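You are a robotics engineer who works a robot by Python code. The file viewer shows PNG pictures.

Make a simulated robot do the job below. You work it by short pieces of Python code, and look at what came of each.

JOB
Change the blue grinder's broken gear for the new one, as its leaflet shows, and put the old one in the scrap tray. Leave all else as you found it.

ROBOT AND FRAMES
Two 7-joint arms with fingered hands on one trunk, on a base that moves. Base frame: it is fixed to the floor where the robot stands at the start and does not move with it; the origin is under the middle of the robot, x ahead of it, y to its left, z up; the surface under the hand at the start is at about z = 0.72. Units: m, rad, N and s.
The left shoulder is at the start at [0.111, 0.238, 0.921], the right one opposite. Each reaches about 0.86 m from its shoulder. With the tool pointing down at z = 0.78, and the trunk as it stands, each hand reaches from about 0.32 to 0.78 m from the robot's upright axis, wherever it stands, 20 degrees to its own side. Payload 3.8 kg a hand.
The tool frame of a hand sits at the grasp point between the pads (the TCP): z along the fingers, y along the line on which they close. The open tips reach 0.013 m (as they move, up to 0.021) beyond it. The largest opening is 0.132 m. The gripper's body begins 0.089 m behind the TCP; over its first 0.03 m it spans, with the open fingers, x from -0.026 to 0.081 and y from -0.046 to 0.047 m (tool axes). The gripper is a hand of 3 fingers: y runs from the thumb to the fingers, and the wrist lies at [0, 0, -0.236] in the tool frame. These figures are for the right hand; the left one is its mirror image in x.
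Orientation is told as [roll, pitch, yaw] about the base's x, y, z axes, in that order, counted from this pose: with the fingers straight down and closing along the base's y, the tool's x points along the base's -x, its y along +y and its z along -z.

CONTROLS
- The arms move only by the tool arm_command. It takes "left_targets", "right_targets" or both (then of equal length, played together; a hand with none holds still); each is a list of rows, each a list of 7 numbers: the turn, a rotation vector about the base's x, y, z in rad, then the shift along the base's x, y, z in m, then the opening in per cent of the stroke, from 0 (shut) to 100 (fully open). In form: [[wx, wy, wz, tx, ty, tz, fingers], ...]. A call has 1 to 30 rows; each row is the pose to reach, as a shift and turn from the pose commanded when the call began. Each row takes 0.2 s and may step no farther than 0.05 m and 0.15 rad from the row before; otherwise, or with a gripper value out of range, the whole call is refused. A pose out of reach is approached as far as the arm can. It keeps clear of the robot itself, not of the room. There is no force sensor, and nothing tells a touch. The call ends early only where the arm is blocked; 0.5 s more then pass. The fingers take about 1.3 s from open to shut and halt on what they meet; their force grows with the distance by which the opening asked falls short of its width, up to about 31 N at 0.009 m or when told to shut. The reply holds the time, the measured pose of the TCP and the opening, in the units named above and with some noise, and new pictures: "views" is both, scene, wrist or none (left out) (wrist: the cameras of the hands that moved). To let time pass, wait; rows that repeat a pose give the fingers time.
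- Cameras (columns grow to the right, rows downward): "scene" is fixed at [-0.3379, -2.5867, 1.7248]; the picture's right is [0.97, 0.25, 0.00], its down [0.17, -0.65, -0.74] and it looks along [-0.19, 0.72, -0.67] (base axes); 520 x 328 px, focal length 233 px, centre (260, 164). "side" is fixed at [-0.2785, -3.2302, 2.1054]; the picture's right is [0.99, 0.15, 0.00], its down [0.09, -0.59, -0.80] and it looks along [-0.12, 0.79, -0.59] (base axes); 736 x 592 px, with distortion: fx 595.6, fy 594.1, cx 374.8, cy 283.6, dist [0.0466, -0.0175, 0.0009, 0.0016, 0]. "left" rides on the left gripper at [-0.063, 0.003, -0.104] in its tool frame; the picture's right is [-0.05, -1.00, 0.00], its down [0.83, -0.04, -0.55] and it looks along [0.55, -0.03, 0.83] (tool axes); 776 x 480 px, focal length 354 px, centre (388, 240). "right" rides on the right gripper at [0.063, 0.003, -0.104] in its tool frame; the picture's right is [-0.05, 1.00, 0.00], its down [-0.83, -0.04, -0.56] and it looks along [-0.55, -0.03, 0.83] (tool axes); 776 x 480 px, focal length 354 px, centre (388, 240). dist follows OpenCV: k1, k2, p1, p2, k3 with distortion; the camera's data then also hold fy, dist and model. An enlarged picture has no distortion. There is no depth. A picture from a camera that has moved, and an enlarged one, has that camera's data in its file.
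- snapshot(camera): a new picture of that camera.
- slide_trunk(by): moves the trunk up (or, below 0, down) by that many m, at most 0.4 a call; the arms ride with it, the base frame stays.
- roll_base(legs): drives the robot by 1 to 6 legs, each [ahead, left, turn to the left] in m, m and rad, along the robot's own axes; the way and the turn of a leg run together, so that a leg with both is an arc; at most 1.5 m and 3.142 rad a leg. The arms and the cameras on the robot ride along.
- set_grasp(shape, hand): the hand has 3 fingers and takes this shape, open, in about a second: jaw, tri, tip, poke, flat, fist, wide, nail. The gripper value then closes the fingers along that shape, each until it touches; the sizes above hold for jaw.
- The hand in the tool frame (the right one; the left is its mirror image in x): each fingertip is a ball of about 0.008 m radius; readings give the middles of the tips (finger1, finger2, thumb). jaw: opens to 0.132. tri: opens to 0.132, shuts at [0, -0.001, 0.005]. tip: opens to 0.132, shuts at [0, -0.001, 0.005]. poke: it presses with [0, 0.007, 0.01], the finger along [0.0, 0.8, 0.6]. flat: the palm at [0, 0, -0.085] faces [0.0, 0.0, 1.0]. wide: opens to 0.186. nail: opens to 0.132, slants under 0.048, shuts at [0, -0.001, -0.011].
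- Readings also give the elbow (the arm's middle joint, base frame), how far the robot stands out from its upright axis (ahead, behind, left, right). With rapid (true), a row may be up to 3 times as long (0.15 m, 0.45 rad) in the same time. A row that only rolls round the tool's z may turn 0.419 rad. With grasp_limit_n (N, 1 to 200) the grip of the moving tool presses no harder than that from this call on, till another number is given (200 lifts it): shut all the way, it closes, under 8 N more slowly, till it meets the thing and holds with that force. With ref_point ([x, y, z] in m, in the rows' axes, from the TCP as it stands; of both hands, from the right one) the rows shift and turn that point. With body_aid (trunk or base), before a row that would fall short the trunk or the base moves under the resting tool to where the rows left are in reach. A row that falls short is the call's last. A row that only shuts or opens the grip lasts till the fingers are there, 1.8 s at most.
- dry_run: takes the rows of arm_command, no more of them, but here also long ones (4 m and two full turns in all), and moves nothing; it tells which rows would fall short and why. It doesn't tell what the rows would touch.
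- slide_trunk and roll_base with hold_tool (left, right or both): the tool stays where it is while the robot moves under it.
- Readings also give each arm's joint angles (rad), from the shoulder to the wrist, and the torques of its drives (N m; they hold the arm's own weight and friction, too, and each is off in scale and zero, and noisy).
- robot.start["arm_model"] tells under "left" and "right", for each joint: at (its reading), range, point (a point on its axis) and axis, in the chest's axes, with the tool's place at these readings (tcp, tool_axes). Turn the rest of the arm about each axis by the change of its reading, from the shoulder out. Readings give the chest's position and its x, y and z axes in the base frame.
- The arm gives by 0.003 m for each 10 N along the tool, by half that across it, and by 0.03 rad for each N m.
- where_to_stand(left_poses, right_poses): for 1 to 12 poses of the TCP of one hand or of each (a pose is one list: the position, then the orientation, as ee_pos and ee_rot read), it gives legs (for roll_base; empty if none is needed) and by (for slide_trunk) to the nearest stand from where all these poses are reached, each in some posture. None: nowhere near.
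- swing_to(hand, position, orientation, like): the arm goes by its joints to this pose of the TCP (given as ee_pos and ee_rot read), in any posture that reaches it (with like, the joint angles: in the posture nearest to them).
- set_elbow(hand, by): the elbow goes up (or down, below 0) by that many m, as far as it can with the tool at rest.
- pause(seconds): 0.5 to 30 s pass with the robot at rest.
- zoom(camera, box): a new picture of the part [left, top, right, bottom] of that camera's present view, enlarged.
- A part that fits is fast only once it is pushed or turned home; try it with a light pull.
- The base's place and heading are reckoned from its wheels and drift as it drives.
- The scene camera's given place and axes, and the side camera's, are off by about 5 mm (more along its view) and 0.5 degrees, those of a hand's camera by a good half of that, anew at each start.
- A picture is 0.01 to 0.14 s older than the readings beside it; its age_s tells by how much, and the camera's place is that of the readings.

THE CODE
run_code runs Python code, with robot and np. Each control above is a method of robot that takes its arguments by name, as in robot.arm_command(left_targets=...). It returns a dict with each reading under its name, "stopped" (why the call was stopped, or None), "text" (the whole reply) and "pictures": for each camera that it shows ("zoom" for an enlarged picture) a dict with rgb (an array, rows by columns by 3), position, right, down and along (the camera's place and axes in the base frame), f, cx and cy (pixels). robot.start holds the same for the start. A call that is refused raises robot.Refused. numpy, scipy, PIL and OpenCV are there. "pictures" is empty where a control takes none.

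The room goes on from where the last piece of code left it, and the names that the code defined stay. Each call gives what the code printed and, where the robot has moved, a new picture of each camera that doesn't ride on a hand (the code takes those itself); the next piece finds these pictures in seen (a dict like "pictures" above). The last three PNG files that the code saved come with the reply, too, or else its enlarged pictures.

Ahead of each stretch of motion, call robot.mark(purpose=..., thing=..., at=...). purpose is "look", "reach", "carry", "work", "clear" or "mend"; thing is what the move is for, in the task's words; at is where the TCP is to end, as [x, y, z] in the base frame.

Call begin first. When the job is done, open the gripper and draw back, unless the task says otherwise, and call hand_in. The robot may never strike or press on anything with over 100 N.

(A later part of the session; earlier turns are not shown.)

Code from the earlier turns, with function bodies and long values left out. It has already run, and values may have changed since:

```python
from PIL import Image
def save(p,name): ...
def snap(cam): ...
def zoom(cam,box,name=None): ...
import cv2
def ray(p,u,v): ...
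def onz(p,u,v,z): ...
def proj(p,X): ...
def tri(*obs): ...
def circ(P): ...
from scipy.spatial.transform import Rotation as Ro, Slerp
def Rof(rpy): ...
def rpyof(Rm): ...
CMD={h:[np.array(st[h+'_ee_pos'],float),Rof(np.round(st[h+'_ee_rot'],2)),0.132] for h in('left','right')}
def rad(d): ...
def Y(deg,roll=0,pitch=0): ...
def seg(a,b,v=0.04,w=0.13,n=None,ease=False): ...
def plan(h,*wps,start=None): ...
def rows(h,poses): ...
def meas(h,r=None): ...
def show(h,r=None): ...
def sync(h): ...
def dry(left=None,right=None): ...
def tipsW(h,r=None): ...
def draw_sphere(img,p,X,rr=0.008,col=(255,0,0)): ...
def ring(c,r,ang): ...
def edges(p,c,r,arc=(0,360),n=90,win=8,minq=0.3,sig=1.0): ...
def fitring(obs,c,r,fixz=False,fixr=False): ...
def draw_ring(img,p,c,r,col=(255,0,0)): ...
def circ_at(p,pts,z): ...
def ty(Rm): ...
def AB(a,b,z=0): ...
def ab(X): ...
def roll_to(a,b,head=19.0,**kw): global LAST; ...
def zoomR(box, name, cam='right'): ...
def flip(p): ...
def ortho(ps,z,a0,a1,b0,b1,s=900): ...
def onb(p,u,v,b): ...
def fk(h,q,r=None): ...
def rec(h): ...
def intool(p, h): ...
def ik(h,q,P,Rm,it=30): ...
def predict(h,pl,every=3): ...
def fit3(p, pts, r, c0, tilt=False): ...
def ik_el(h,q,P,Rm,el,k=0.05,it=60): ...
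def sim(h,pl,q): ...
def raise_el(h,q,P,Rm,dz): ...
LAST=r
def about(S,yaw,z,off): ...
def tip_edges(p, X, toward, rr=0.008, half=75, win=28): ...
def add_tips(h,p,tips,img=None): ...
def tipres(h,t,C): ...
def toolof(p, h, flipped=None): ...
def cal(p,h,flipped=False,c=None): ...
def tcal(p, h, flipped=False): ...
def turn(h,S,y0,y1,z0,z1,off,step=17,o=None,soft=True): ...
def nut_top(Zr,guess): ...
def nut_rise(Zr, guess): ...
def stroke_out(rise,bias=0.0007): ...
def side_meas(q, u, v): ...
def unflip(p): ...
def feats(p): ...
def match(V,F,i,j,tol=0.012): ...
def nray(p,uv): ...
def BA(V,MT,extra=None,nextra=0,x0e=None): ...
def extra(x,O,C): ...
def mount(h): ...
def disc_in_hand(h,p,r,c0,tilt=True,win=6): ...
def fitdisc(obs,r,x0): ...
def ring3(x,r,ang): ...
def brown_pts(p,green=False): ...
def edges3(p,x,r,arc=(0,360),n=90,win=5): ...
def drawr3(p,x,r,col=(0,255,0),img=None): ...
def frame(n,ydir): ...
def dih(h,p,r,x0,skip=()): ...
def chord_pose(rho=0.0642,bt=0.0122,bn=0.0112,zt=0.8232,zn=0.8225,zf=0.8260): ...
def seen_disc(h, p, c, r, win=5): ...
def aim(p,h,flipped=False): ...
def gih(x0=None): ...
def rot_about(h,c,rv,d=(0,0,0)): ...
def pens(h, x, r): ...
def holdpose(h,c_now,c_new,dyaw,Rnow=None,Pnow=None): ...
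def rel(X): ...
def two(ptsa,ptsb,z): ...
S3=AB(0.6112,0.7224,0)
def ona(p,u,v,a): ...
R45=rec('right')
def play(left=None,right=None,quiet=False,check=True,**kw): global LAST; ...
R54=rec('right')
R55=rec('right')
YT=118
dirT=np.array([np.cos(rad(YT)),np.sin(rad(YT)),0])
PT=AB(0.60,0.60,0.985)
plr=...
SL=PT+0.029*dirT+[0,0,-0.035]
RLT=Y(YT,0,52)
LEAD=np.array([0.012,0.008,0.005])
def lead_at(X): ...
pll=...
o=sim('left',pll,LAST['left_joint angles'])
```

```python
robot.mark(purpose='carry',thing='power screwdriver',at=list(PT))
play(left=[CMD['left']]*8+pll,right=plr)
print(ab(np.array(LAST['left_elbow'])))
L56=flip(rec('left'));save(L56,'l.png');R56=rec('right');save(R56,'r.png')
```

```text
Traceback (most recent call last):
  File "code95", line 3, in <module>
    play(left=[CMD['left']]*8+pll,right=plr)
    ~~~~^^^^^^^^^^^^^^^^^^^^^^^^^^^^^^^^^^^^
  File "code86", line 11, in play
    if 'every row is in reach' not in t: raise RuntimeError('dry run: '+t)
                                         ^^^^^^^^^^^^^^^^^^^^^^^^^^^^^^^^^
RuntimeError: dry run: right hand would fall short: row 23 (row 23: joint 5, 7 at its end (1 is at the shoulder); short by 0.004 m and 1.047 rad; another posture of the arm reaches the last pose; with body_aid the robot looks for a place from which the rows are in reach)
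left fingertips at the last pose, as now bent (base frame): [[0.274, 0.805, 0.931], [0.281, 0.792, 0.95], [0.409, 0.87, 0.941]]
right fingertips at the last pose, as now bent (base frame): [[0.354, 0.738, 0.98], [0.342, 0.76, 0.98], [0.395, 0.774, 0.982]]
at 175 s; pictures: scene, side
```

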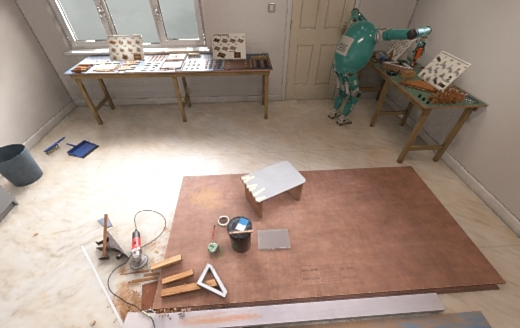

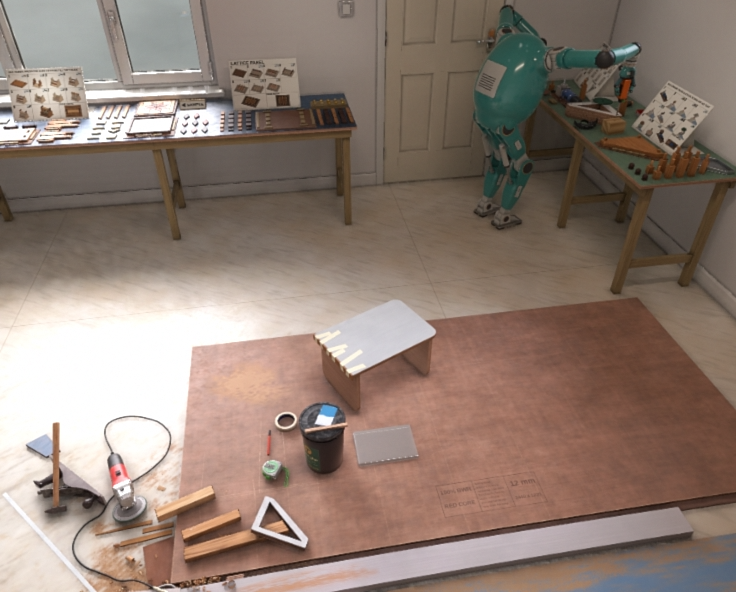

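```python
def rows(h,poses):
    p0,R0_,_=CMD[h];out=[];prev=np.zeros(3)
    for p,Rm,wd in poses:
        rv=Ro.from_matrix(Rm@R0_.T).as_rotvec();a=np.linalg.norm(rv)
        if a>1e-6: rv=min([rv/a*(a+2*np.pi*k) for k in(-1,0,1)],key=lambda v:np.linalg.norm(v-prev))
        prev=rv;out.append(list(map(float,np.r_[rv,p-p0,np.clip(wd/0.132*100,0,100)])))
    return out
play(left=[CMD['left']]*8+pll,right=plr)
print(ab(np.array(LAST['left_elbow'])))
L56=flip(rec('left'));save(L56,'l.png');R56=rec('right');save(R56,'r.png')
```

```text
left t 180.3 pos [0.3421 0.8367 0.9427] rpy [  0.   51.7 117.8] err mm [ 0.8 -0.6 -0.9] rot [ 0.2  0.1 -0.2] w 0.0
   q [1.85, 1.248, -1.531, 1.676, -0.529, 0.935, 0.202] tq [18.28, 4.02, 9.36, -0.14, 0.73, -0.18, -0.02] elb [-0.0325, 1.0102, 1.1562] 
   tips [[-0.0123, 0.0085, 0.0054], [0.0117, 0.0092, 0.0053], [0.0004, -0.0061, 0.0045]]
right t 180.3 pos [0.3717 0.7619 0.9848] rpy [ -0.2   0.4 118.3] err mm [-0.3 -0.8 -0.2] rot [-0.2 -0.4  0.3] w 0.0377
   q [2.224, 0.73, -1.447, 1.607, 1.892, -1.529, -1.614] tq [17.7, 8.63, 5.86, -1.76, -0.09, 0.16, 0.18] elb [0.4742, 0.4834, 1.2254] 
   tips [[0.0121, 0.0267, 0.0052], [-0.0116, 0.0271, 0.0052], [0.0001, -0.0257, 0.0027]]
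[0.2982 0.9657 1.1562]
at 180 s; pictures: scene, side, l.png, r.png
```

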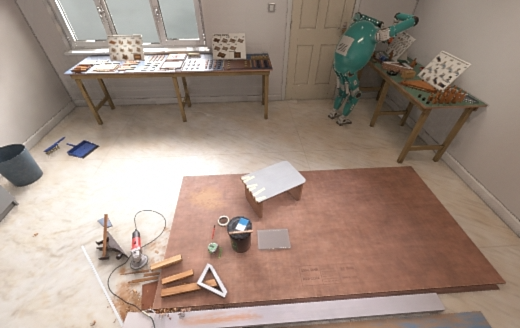

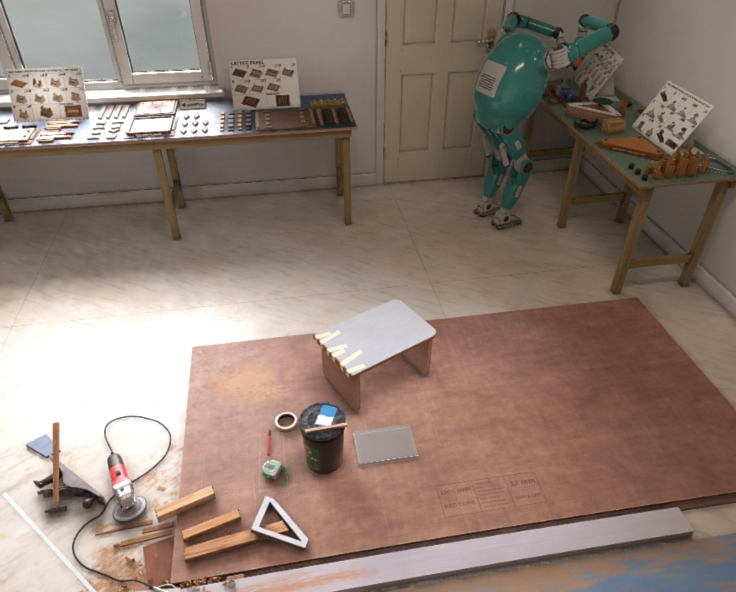

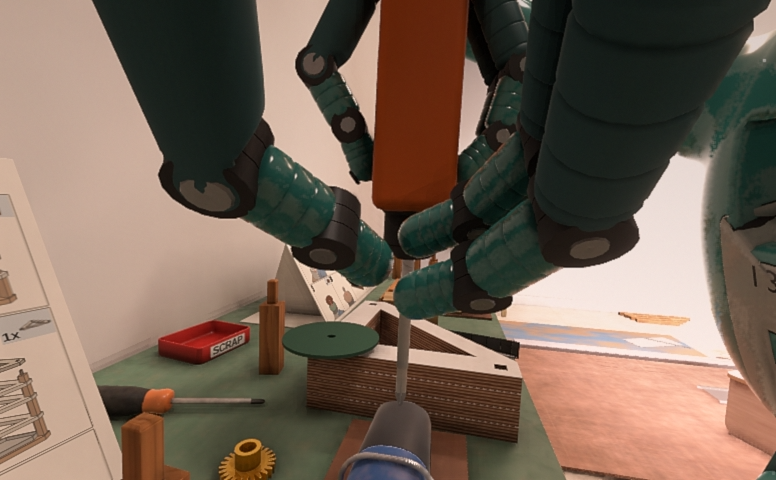

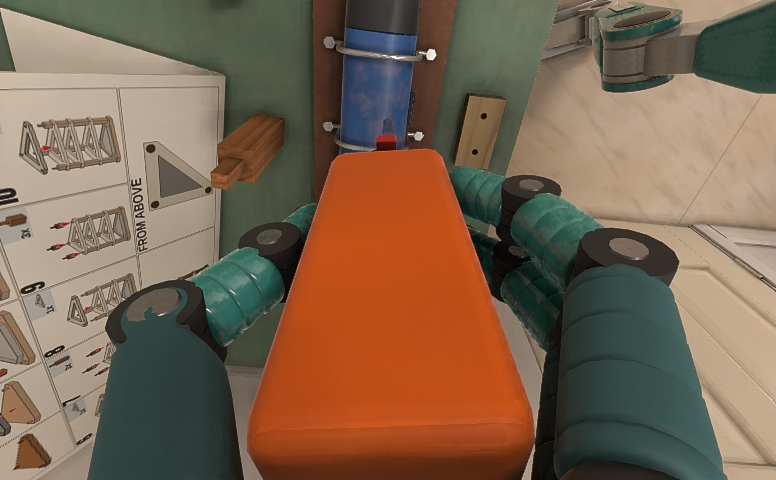

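```python
Zt=zoomR([365,355,445,415],'z1.png','left');Zn=zoomR([340,170,490,290],'z2.png','left');Zr=zoom('right',[358,95,418,155],'z3.png')
q=cal(Zn,'left',True);img=q['rgb'].copy();P,Rm=toolof(R56,'right')
for zt,hw in((0.027,0.02),):
    pts=[P+Rm@np.array([sx*hw,sy*hw,zt]) for sx,sy in((-1,-1),(-1,1))];uv=proj(q,pts);cv2.line(img,tuple(uv[0].astype(int)),tuple(uv[1].astype(int)),(0,255,0),1)
for X in (SL,): cv2.circle(img,tuple(proj(q,X).astype(int)),4,(0,255,0),-1)
Image.fromarray(img).save('z2.png');print('lead',tipsW('left')[1]-SL,ab(tipsW('left')[1]-SL))
```

```text
lead [-0.0191  0.0341 -0.0014] [-0.0069  0.0384 -0.0014]
at 180 s; pictures: z1.png, z3.png, z2.png
```

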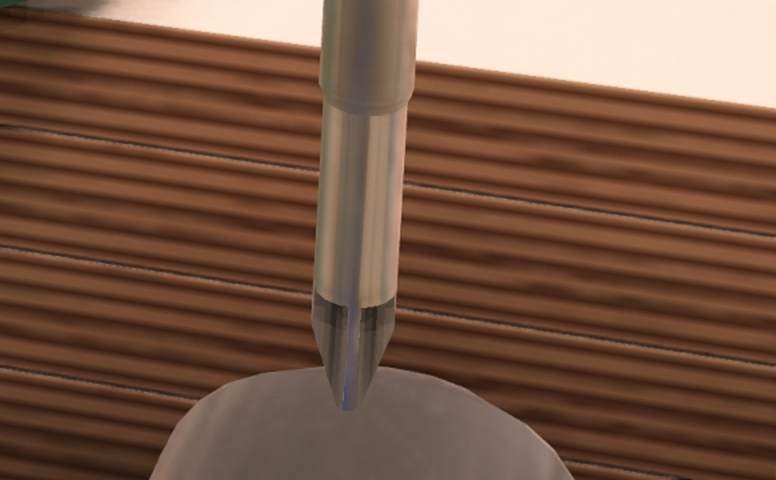

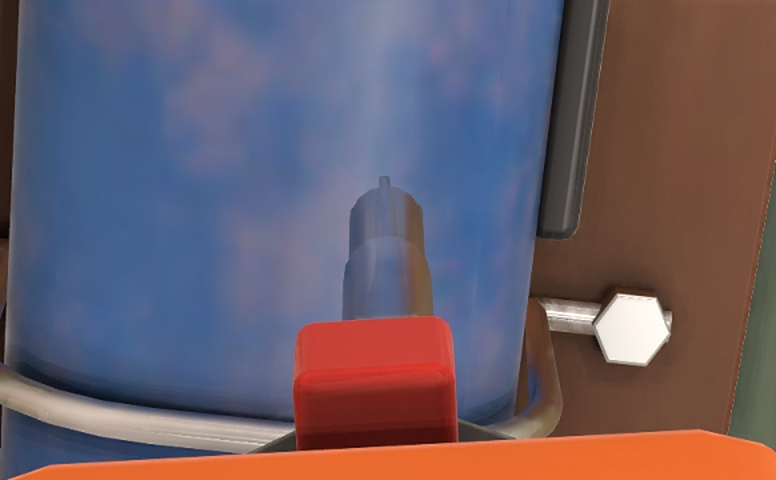

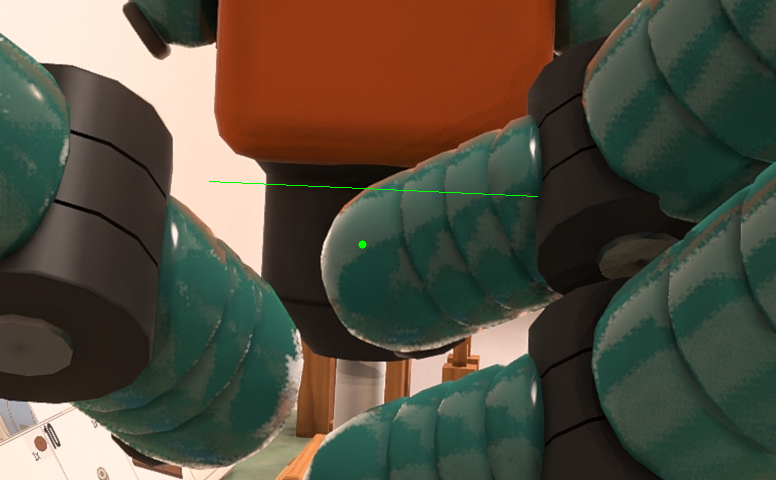

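```python
X,e=tri((cal(Zt,'left',True),348,410),(cal(Zr,'right'),385,190));P,Rm=toolof(R56,'right');TIP=Rm.T@(X-P);print('tip in tool',TIP,e)
robot.mark(purpose='work',thing='screwdriver direction slider',at=list(CMD['left'][0]-0.038*dirT))
play(left=plan('left',dict(d=-0.026*dirT+[0,0,0.0018]+AB(-0.0005,0,0),n=3),dict(d=-0.012*dirT,n=4)))
Zr2=zoom('right',[358,95,418,155],'z1.png');zoomR([320,150,510,300],'z2.png','left')
```

```text
tip in tool [ 0.0017 -0.0003  0.1367] [0.0004, 0.0004]
left t 182.2 pos [0.359  0.8037 0.9448] rpy [  0.   51.7 117.8] err mm [ 0.3  0.1 -0.6] rot [ 0.2  0.1 -0.2] w 0.0
   q [1.88, 1.19, -1.539, 1.716, -0.562, 0.859, 0.283] tq [19.61, 3.36, 8.92, -0.07, 0.58, -0.24, 0.03] elb [-0.0165, 1.0078, 1.1564] 
   tips [[-0.0114, 0.0043, 0.0051], [0.0118, 0.0044, 0.004], [0.0004, -0.0028, 0.0031]]
at 182 s; pictures: scene, side, z1.png, z2.png
```

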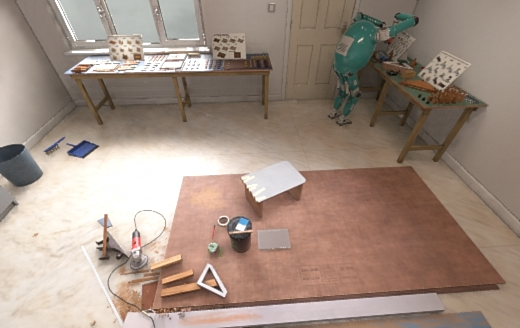

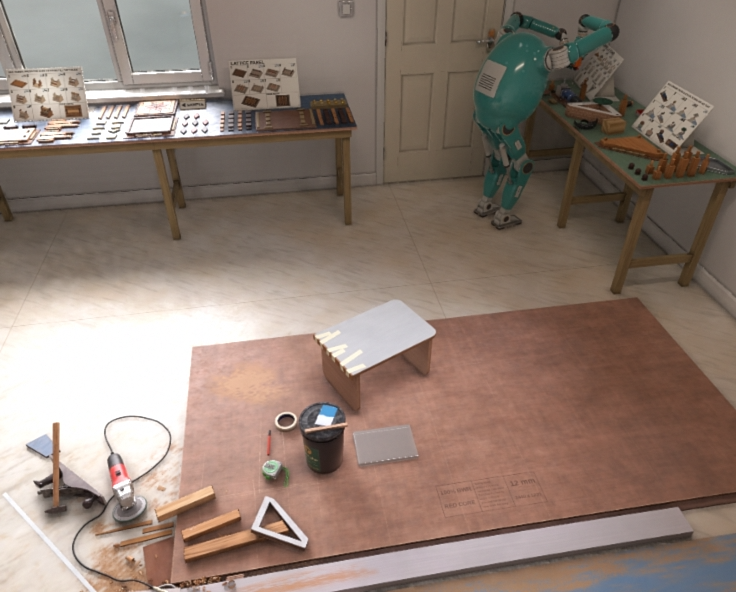

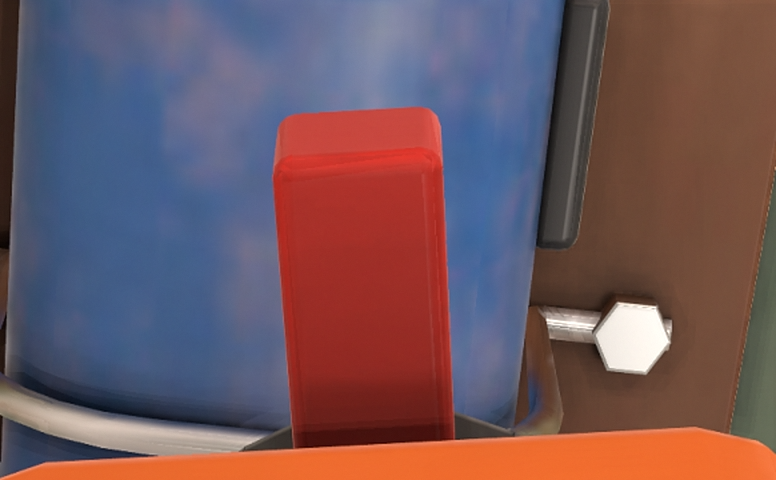

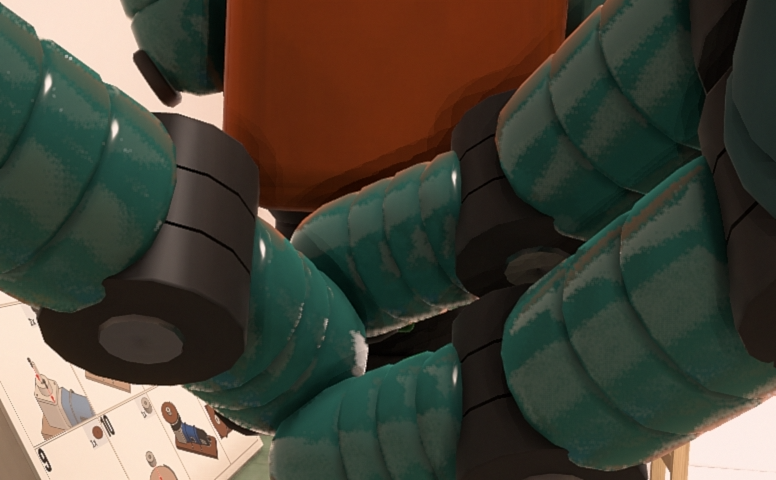

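```python
LOBS2=(AB(0.512,0.82,0.80),Y(146,0,14))
SCR={'A':S3+AB(0.026,0.026,0.7915),'B':S3+AB(-0.026,-0.026,0.7915)}
YS=64
def tip_at(X,yaw=YS): return np.array(X)-Y(yaw)@TIP
pll=plan('left',dict(d=0.04*dirT,v=0.02),dict(p=AB(0.535,0.80,0.88),R=Y(140,0,24),o=0.12,v=0.03,w=0.11),dict(p=LOBS2[0],R=LOBS2[1],o=0.132,v=0.022))
plr=[CMD['right']]*7+plan('right',dict(p=tip_at(SCR['B']+AB(0,-0.02,0.05),80),R=Y(80),v=0.025),dict(p=tip_at(SCR['B']+[0,0,0.012]),R=Y(YS),v=0.015,ease=True))
o=sim('left',pll,LAST['left_joint angles']);print(o[o[:,1].argmax()].round(3),len(pll),len(plr))
robot.mark(purpose='reach',thing='first cover screw',at=list(tip_at(SCR['B'])))
play(left=pll,right=plr);print(ab(np.array(LAST['left_elbow'])))
L57=flip(rec('left'));save(L57,'l.png');R57=flip(rec('right'));save(R57,'r.png')
def lz(X,w=60,name='z1.png',up=0.15):
    c=proj(cal(flip(snap('left')),'left',True),X);h=w*480/776;return zoomR([c[0]-w/2,max(0,c[1]-h*(.5+up)),c[0]+w/2,max(0,c[1]-h*(.5+up))+h],name,'left')
ZB=lz(SCR['B'],110)
```

```text
[ 0.223  0.987  1.195  0.     1.998  1.496 -1.76   1.957 -1.144  0.874  0.884] 12 18
left t 186.0 pos [0.2169 0.9413 0.8003] rpy [  0.1  14.2 145.8] err mm [-0.2 -0.7  0.3] rot [-0.2 -0.1 -0.2] w 0.1311
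   q [2.054, 1.388, -2.033, 1.979, -1.384, 0.752, 1.154] tq [15.91, 2.05, 7.4, -0.06, 0.09, -0.17, -0.04] elb [-0.0759, 1.0068, 1.1912] 
   tips [[-0.0118, 0.0735, 0.005], [0.0116, 0.0738, 0.005], [-0.0004, -0.0757, 0.0034]]
right t 186.0 pos [0.328  0.8495 0.9404] rpy [-0.1  0.5 64.3] err mm [ 0.9 -1.2  0.2] rot [-0.4  0.1  0.3] w 0.0377
   q [2.25, 0.401, -1.566, 1.239, 1.929, -1.44, -0.745] tq [20.18, 10.5, 5.72, -2.03, -0.07, 0.08, 0.31] elb [0.4104, 0.567, 1.2066] 
   tips [[0.0123, 0.0257, 0.0049], [-0.0119, 0.0255, 0.0051], [0.0001, -0.0257, 0.0027]]
[0.256  0.9767 1.1912]
at 186 s; pictures: scene, side, l.png, r.png, z1.png
```

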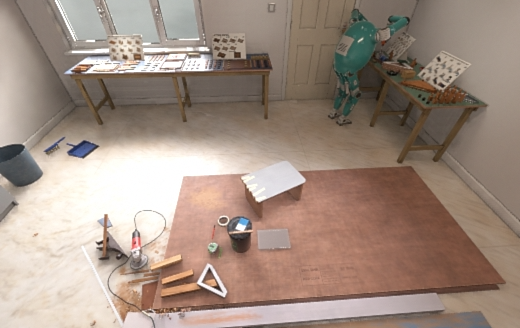

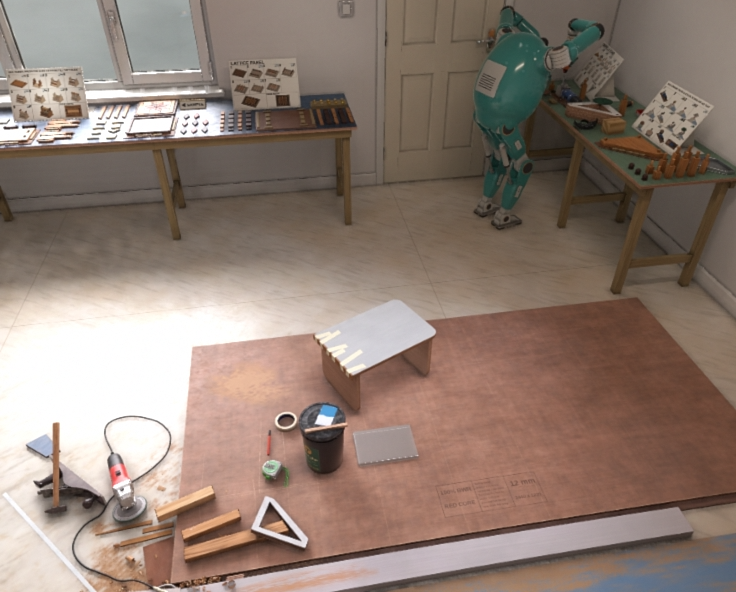

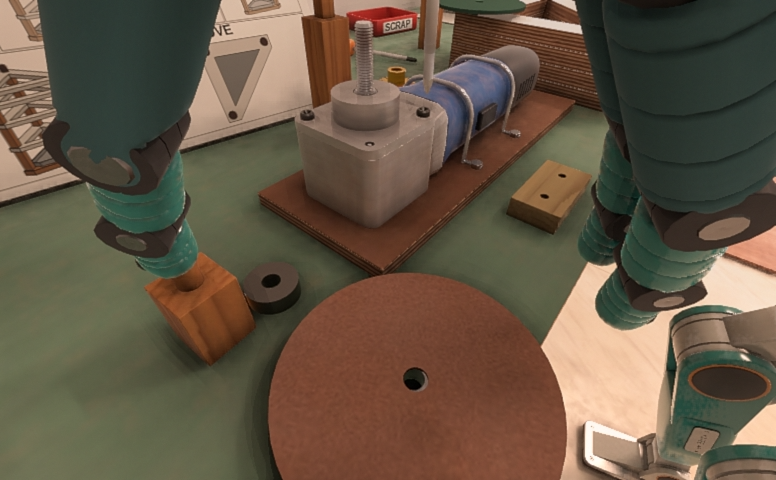

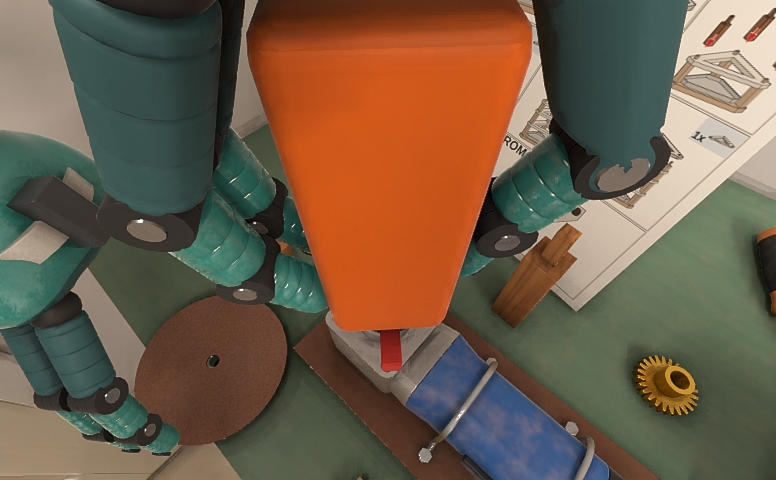

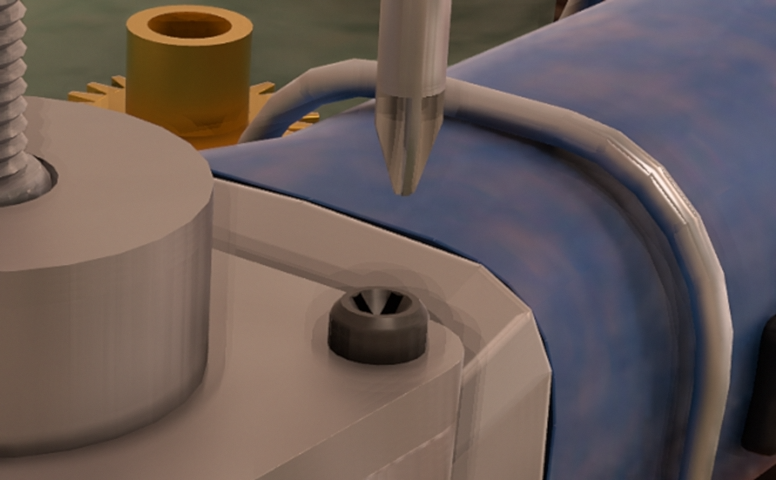

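```python
TIPUV=((385-Zr['cx'])/Zr['f'],(190-Zr['cy'])/Zr['f'])
def shift_px(a,b,box):
    l,t,r,bb=box;A=cv2.cvtColor(a[t:bb,l:r],cv2.COLOR_RGB2HSV)[...,1].astype(np.float32);return A
def body_pos(p=None):
    # lower corners of the orange body in the right camera, to notice any slip
    z=zoom('right',[320,130,460,216]);a=z['rgb'].astype(float);m=((a[...,0]-a[...,2])/(a.sum(2)+1)>0.42)&(a[...,1]>a[...,0]*.25)
    m=cv2.morphologyEx(m.astype(np.uint8),cv2.MORPH_OPEN,np.ones((9,9),np.uint8));row=m[300];c=np.where(row)[0];col=[np.where(m[:,u])[0] for u in(220,560)]
    return np.array([c.min(),c.max(),col[0][col[0]>60].min(),col[1][col[1]>60].min()])/5.55
def tipray():
    p=cal(snap('right'),'right');return p,p['cx']+TIPUV[0]*p['f'],p['cy']+TIPUV[1]*p['f']
ql=cal(ZB,'left',True);X,e=tri((ql,404,196),tipray());sB=onz(ql,378,302,.7915)
print('tip',rel(X),e,'screw seen',rel(sB),'from readings',rel(meas('right')[0]+meas('right')[1]@TIP),rel(toolof(R57,'right',True)[0]+toolof(R57,'right',True)[1]@TIP))
Image.fromarray(np.hstack([cv2.addWeighted(R56['rgb'],.5,flip(R57)['rgb'],.5,0)[100:260,290:490],cv2.addWeighted(R55['rgb'],.5,flip(R57)['rgb'],.5,0)[100:260,290:490]])).resize((1600,640),Image.BICUBIC).save('z2.png')
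ZR57=zoomR([325,315,465,470],'z1.png')
q45=cal(flip(R45),'right',True);q57=cal(R57,'right',True);qL=cal(L57,'left',True)
Hx,e=tri((q45,475.5,433),(qL,476,163));print('hex',rel(Hx),e,rel(onz(q57,425.5,456,Hx[2])))
for n,(u,v) in dict(A=(306.5,113),pin=(370,143.5),sp=(365,22),h1=(544,196),h2=(562.5,175.5)).items(): print(n,rel(onz(qL,u,v,dict(A=.7915,pin=.787,sp=.84,h1=.741,h2=.741)[n])))
```

```text
tip [-25.7 -27.7 801.2] [0.0001, 0.0001] screw seen [-24.1 -27.2 791.5] from readings [-26.2 -28.3 803.7] [-26.3 -27.7 802.7]
hex [-44.4 -82.1 735.7] [0.001, 0.001] [-45.5 -83.4 735.7]
A [ 26.6  26.7 791.5]
pin [-23.6  23.8 787. ]
sp [  1.7  -1.8 840. ]
h1 [-105.2  -64.8  741. ]
h2 [-105.6  -99.9  741. ]
at 186 s; pictures: z2.png, z1.png
```

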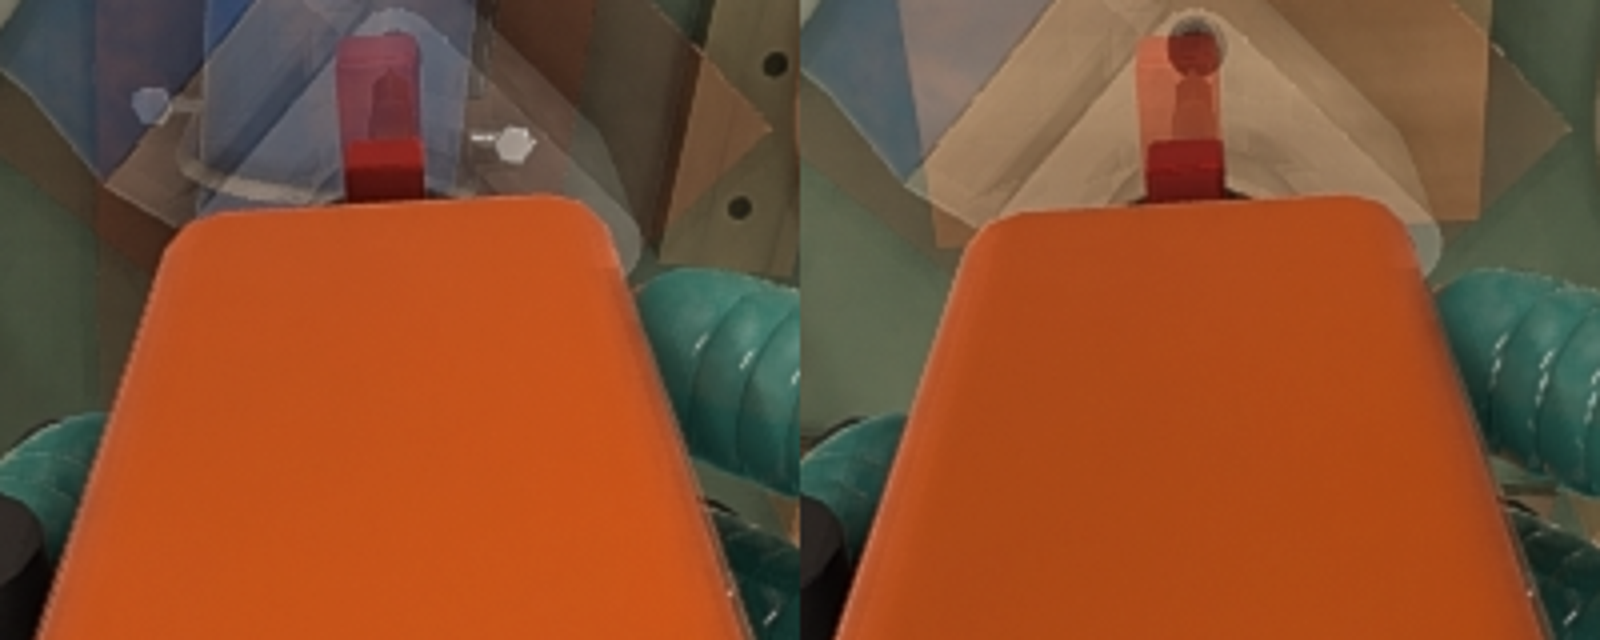

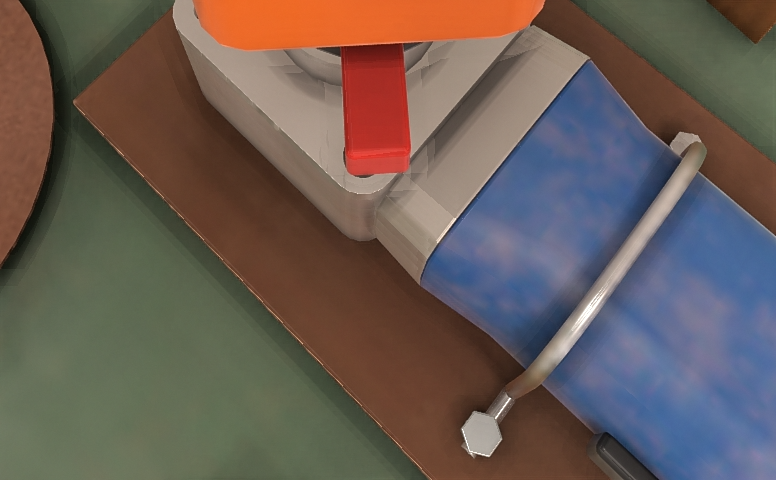

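```python
def offset(obsL,tipL,obsR,tipR,zt):
    # horizontal offset tip->target; each camera gives the part across its own view
    A=[];b=[]
    for (p,u,v,z),(pt,ut,vt),w in((obsL,tipL,1),(obsR,tipR,1)):
        T=onz(p,u,v,z);o,d=ray(pt,ut,vt);n=np.cross(d,[0,0,1]);n/=np.linalg.norm(n)
        if d[2]<-0.9:
            n=np.array(pt['right']).copy();n[2]=0;n/=np.linalg.norm(n)
        Pt=onz(pt,ut,vt,zt);A.append(n[:2]);b.append((T-Pt)@n)
    return np.r_[np.linalg.solve(A,b),0]
qr=cal(ZR57,'right',True);print('screw by right',rel(onz(qr,363,158,.7905)),'tip by right',rel(onz(*tipray(),.802)))
d=offset((ql,378,302,.7915),(ql,404,196),(qr,363,158,.7905),tipray(),.802);print('offset',ab(d)*1e3)
play(right=plan('right',dict(d=d+[0,0,-0.008],n=3,ease=True)))
ZB=lz(SCR['B'],110);ZR58=zoomR([355,335,425,400],'z2.png')
```

```text
screw by right [-26.8 -27.4 790.5] tip by right [-25.9 -27.9 802. ]
offset [0.5897 1.8291 0.    ]
right t 186.9 pos [0.3282 0.8506 0.9327] rpy [-0.1  0.5 64.3] err mm [ 1.2 -2.   0.5] rot [-0.5  0.1  0.3] w 0.0377
   q [2.238, 0.394, -1.569, 1.236, 1.916, -1.429, -0.747] tq [19.51, 9.48, 5.39, -1.78, 0.02, 0.08, 0.16] elb [0.4068, 0.5701, 1.2042] 
   tips [[0.0123, 0.0257, 0.0049], [-0.0119, 0.0255, 0.0051], [0.0001, -0.0257, 0.0027]]
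at 187 s; pictures: scene, side, z1.png, z2.png
```

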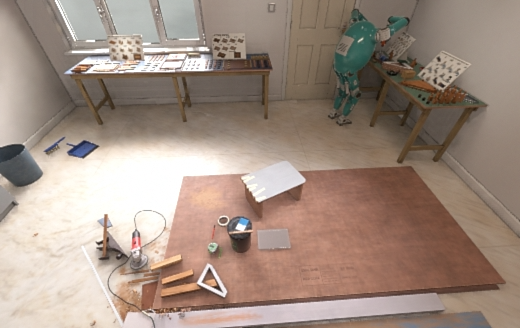

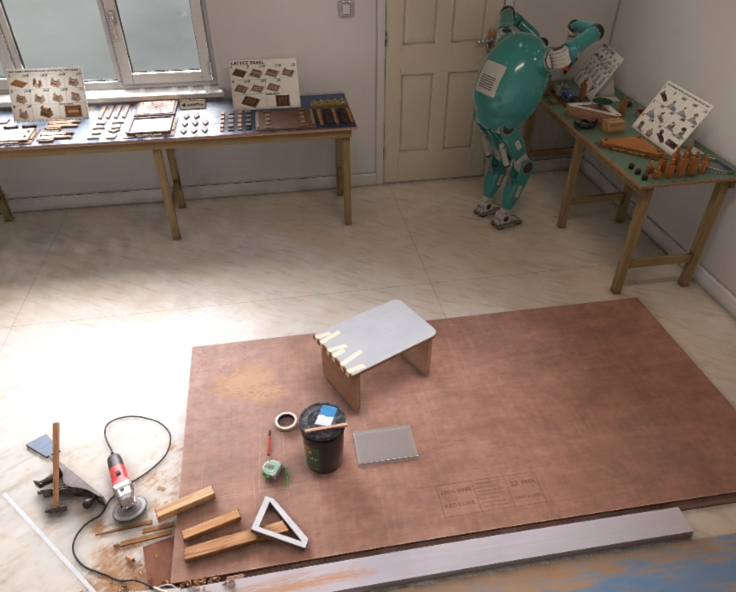

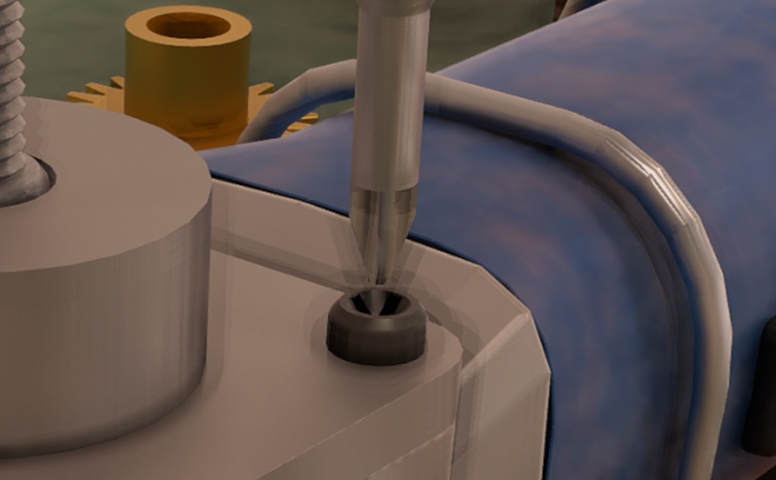

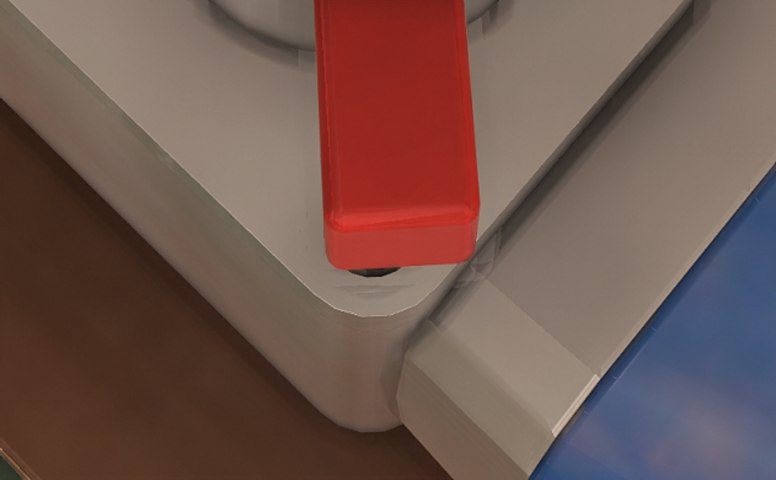

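```python
print('tip at',ZR58['cx']-TIPUV[0]*ZR58['f'],ZR58['cy']-TIPUV[1]*ZR58['f'])
robot.mark(purpose='work',thing='first cover screw (unscrew)',at=list(CMD['right'][0]+[0,0,-0.007]))
HB=CMD['right'][0].copy()
play(right=plan('right',dict(d=[0,0,-0.007],n=3)))
ZB=lz(SCR['B'],110)
```

```text
tip at 375.969263396013 193.89516471087245
right t 188.0 pos [0.3265 0.852  0.9293] rpy [ 0.   0.3 64.1] err mm [-0.5 -0.6  4.1] rot [-0.3  0.2  0.1] w 0.0378
   q [2.251, 0.393, -1.595, 1.239, 1.936, -1.408, -0.742] tq [15.97, 8.96, 3.77, -1.02, -0.04, 0.15, 0.15] elb [0.4083, 0.5658, 1.2042] 
   tips [[0.0123, 0.0257, 0.0049], [-0.0119, 0.0255, 0.0051], [0.0001, -0.0257, 0.0027]]
at 188 s; pictures: scene, side, z1.png
```

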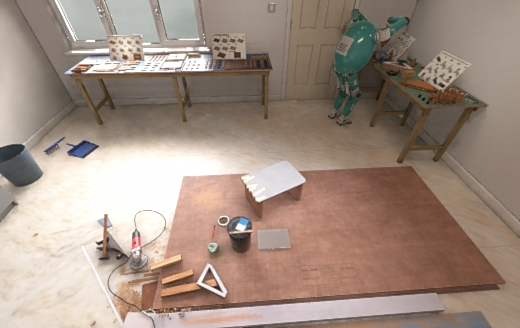

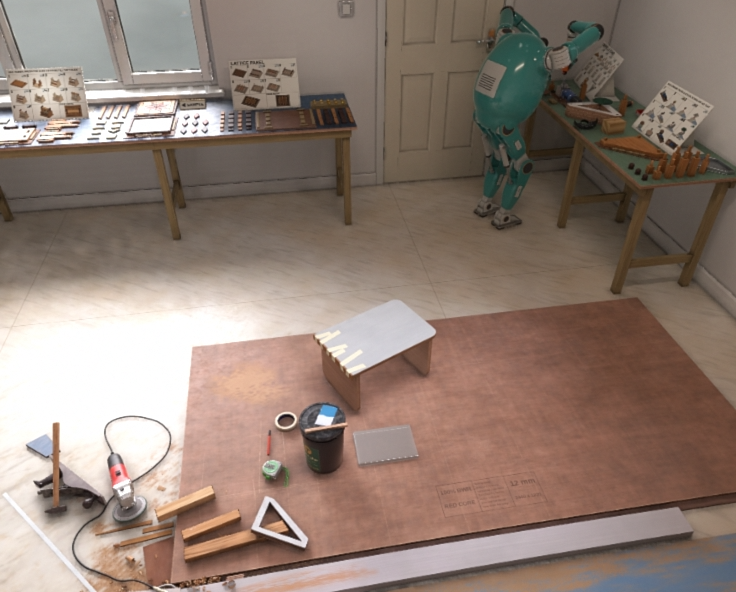

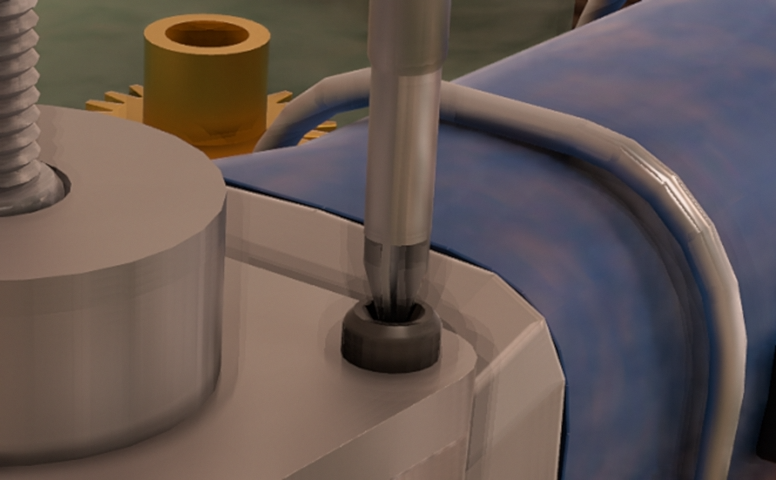

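```python
def wait(s):
    global LAST
    LAST=robot.pause(seconds=s)
Z0_=lz(SCR['B'],70,'z1.png');wait(1.0);show('right');Z1_=lz(SCR['B'],70,'z2.png');R59=flip(snap('right'));save(R59,'r.png')
```

```text
right t 189.6 pos [0.3259 0.852  0.9271] rpy [-0.1  0.3 64.2] err mm [-1.1 -0.6  1.9] rot [-0.4  0.   0.2] w 0.0378
   q [2.251, 0.393, -1.595, 1.241, 1.934, -1.407, -0.744] tq [16.19, 8.37, 3.31, -1.87, 0.09, 0.14, 0.25] elb [0.4103, 0.5681, 1.2044] 
   tips [[0.0123, 0.0257, 0.0049], [-0.0119, 0.0255, 0.0051], [0.0001, -0.0257, 0.0027]]
at 190 s; pictures: scene, side, z1.png, z2.png, r.png
```

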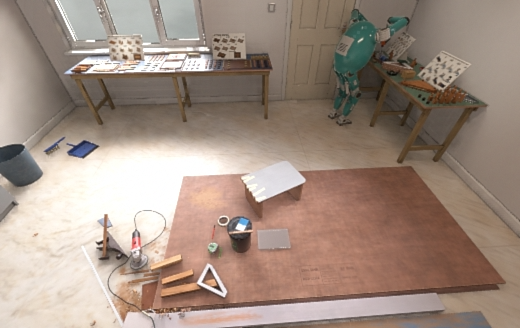

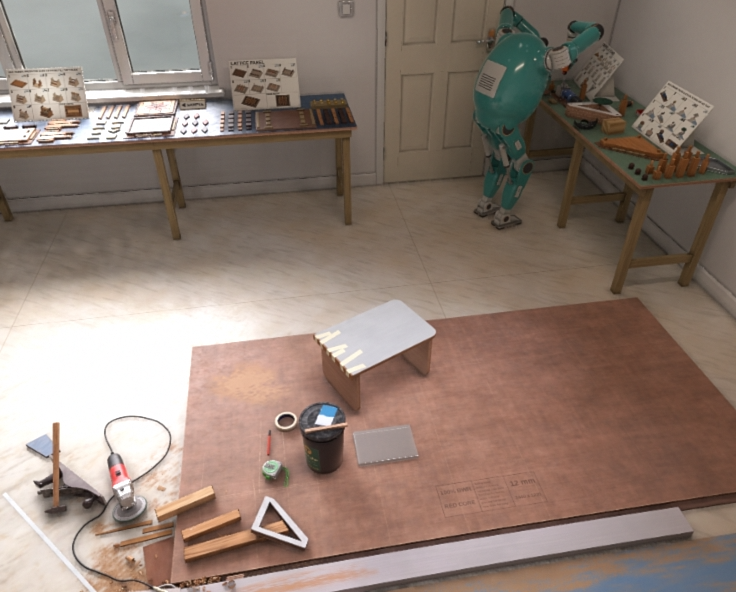

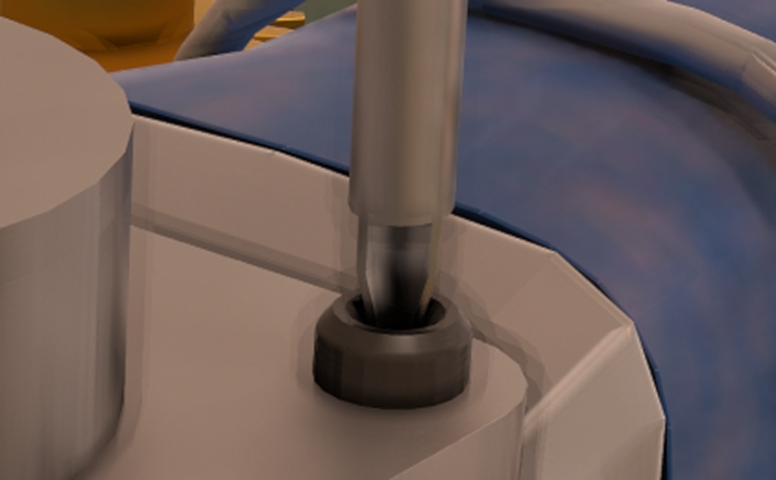

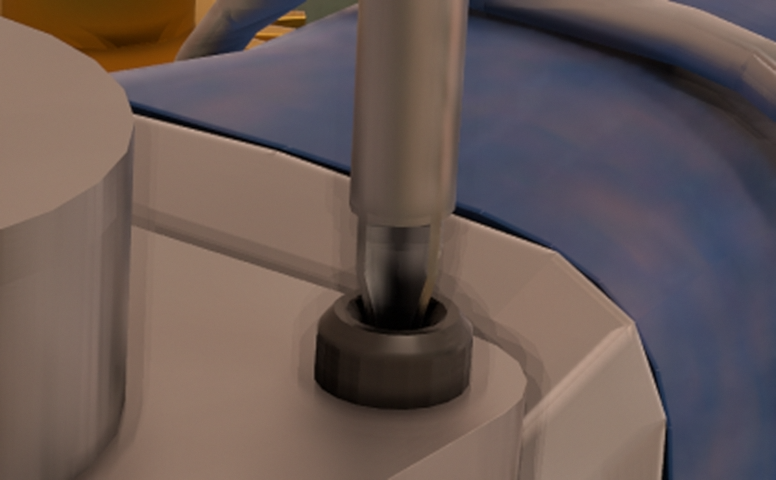

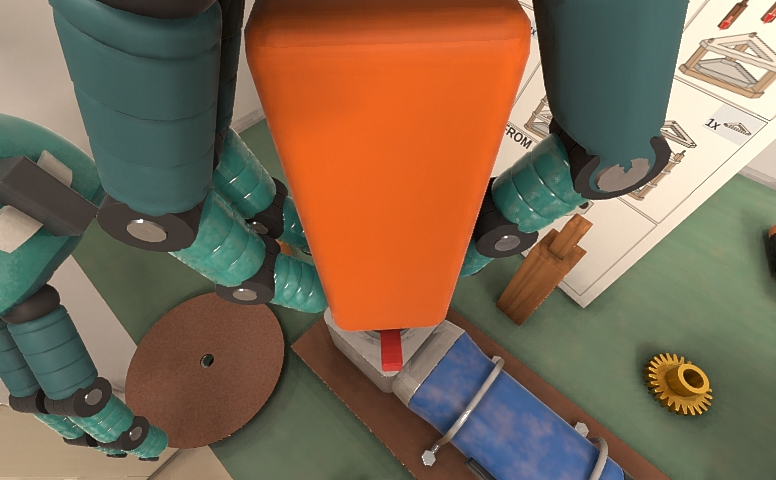

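```python
play(right=plan('right',dict(d=[0,0,-0.0025],n=2)))
Z0_=lz(SCR['B'],70,'z1.png');wait(0.5);show('right');Z1_=lz(SCR['B'],70,'z2.png')
```

```text
right t 190.1 pos [0.326  0.8521 0.9269] rpy [-0.1  0.1 64.2] err mm [-1.  -0.5  4.2] rot [-0.1 -0.1  0.2] w 0.0378
   q [2.25, 0.393, -1.595, 1.241, 1.93, -1.405, -0.744] tq [13.14, 6.44, 2.18, -1.4, 0.13, 0.3, 0.4] elb [0.4103, 0.5681, 1.2044] 
   tips [[0.0123, 0.0257, 0.0049], [-0.0115, 0.0269, 0.0049], [0.0001, -0.0257, 0.0027]]
right t 191.5 pos [0.3268 0.8502 0.9276] rpy [ 0.   0.2 64.2] err mm [-0.2 -2.4  4.9] rot [-0.2  0.1  0.2] w 0.0386
   q [2.25, 0.393, -1.595, 1.241, 1.93, -1.405, -0.744] tq [13.96, 7.77, 2.18, -1.08, 0.13, 0.08, 0.29] elb [0.4109, 0.572, 1.206] 
   tips [[0.0117, 0.027, 0.0046], [-0.0115, 0.0269, 0.0049], [-0.0006, -0.0255, 0.0027]]
at 192 s; pictures: scene, side, z1.png, z2.png
```

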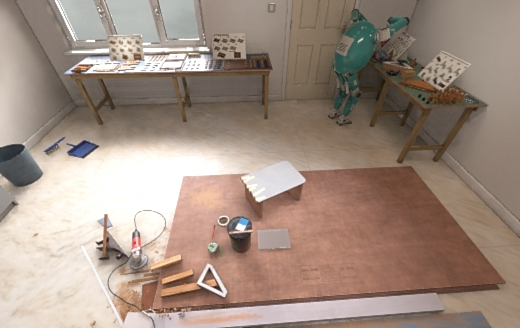

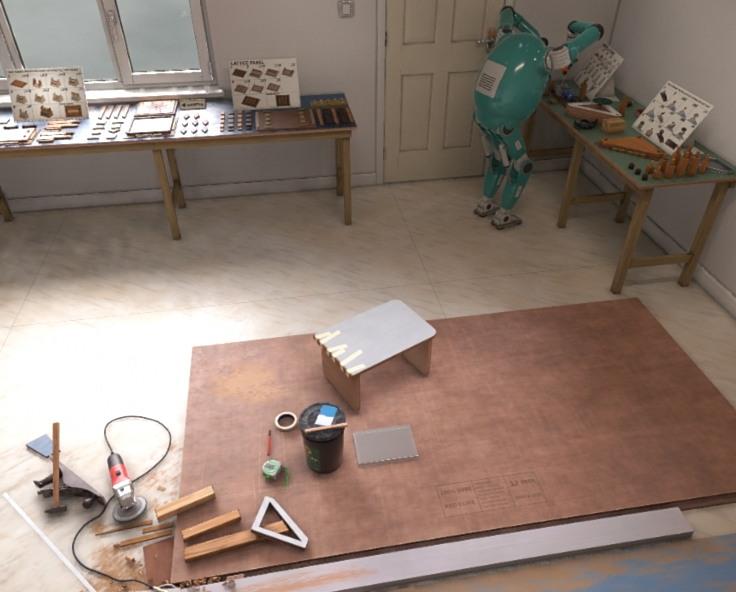

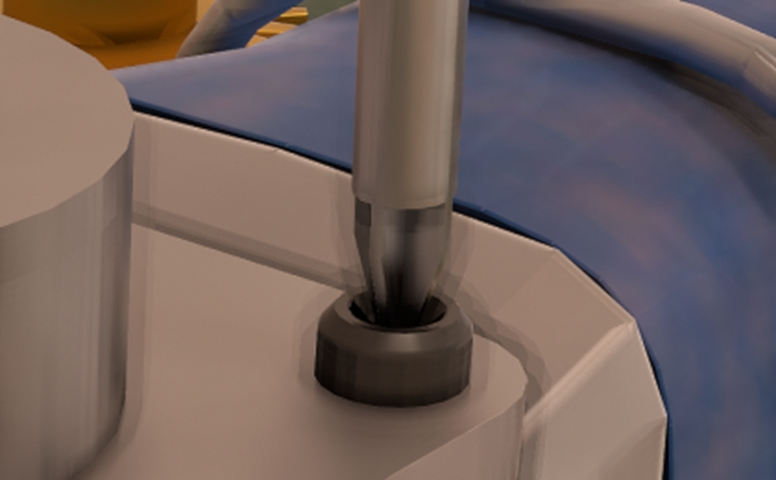

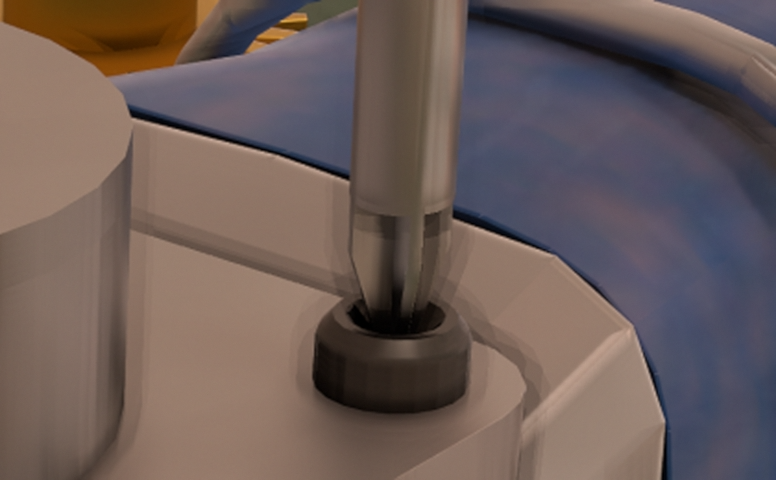

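```python
play(right=plan('right',dict(d=[0,0,-0.007],n=2)),check=False)
Z0_=lz(SCR['B'],70,'z1.png');wait(0.5);show('right');Z1_=lz(SCR['B'],70,'z2.png')
```

```text
right t 194.6 pos [0.3258 0.8529 0.9259] rpy [ 0.  -0.1 64.3] err mm [-1.2  0.3 10.2] rot [ 0.1 -0.   0.3] w 0.039
   q [2.244, 0.391, -1.593, 1.244, 1.925, -1.4, -0.742] tq [7.03, 4.52, -0.33, 0.17, 0.12, 0.22, 0.54] elb [0.4123, 0.5701, 1.2018] 
   tips [[0.0117, 0.027, 0.0046], [-0.0117, 0.0281, 0.0048], [-0.0006, -0.0255, 0.0027]]
right t 196.0 pos [0.3266 0.8516 0.9243] rpy [-0.1 -0.1 64.3] err mm [-0.4 -1.   8.6] rot [ 0.  -0.1  0.3] w 0.0396
   q [2.244, 0.391, -1.593, 1.244, 1.923, -1.4, -0.74] tq [8.58, 5.15, -0.09, -0.23, 0.09, 0.21, 0.48] elb [0.4114, 0.5693, 1.1993] 
   tips [[0.0117, 0.027, 0.0046], [-0.0117, 0.0281, 0.0048], [0.0004, -0.0243, 0.0019]]
at 196 s; pictures: scene, side, z1.png, z2.png
```

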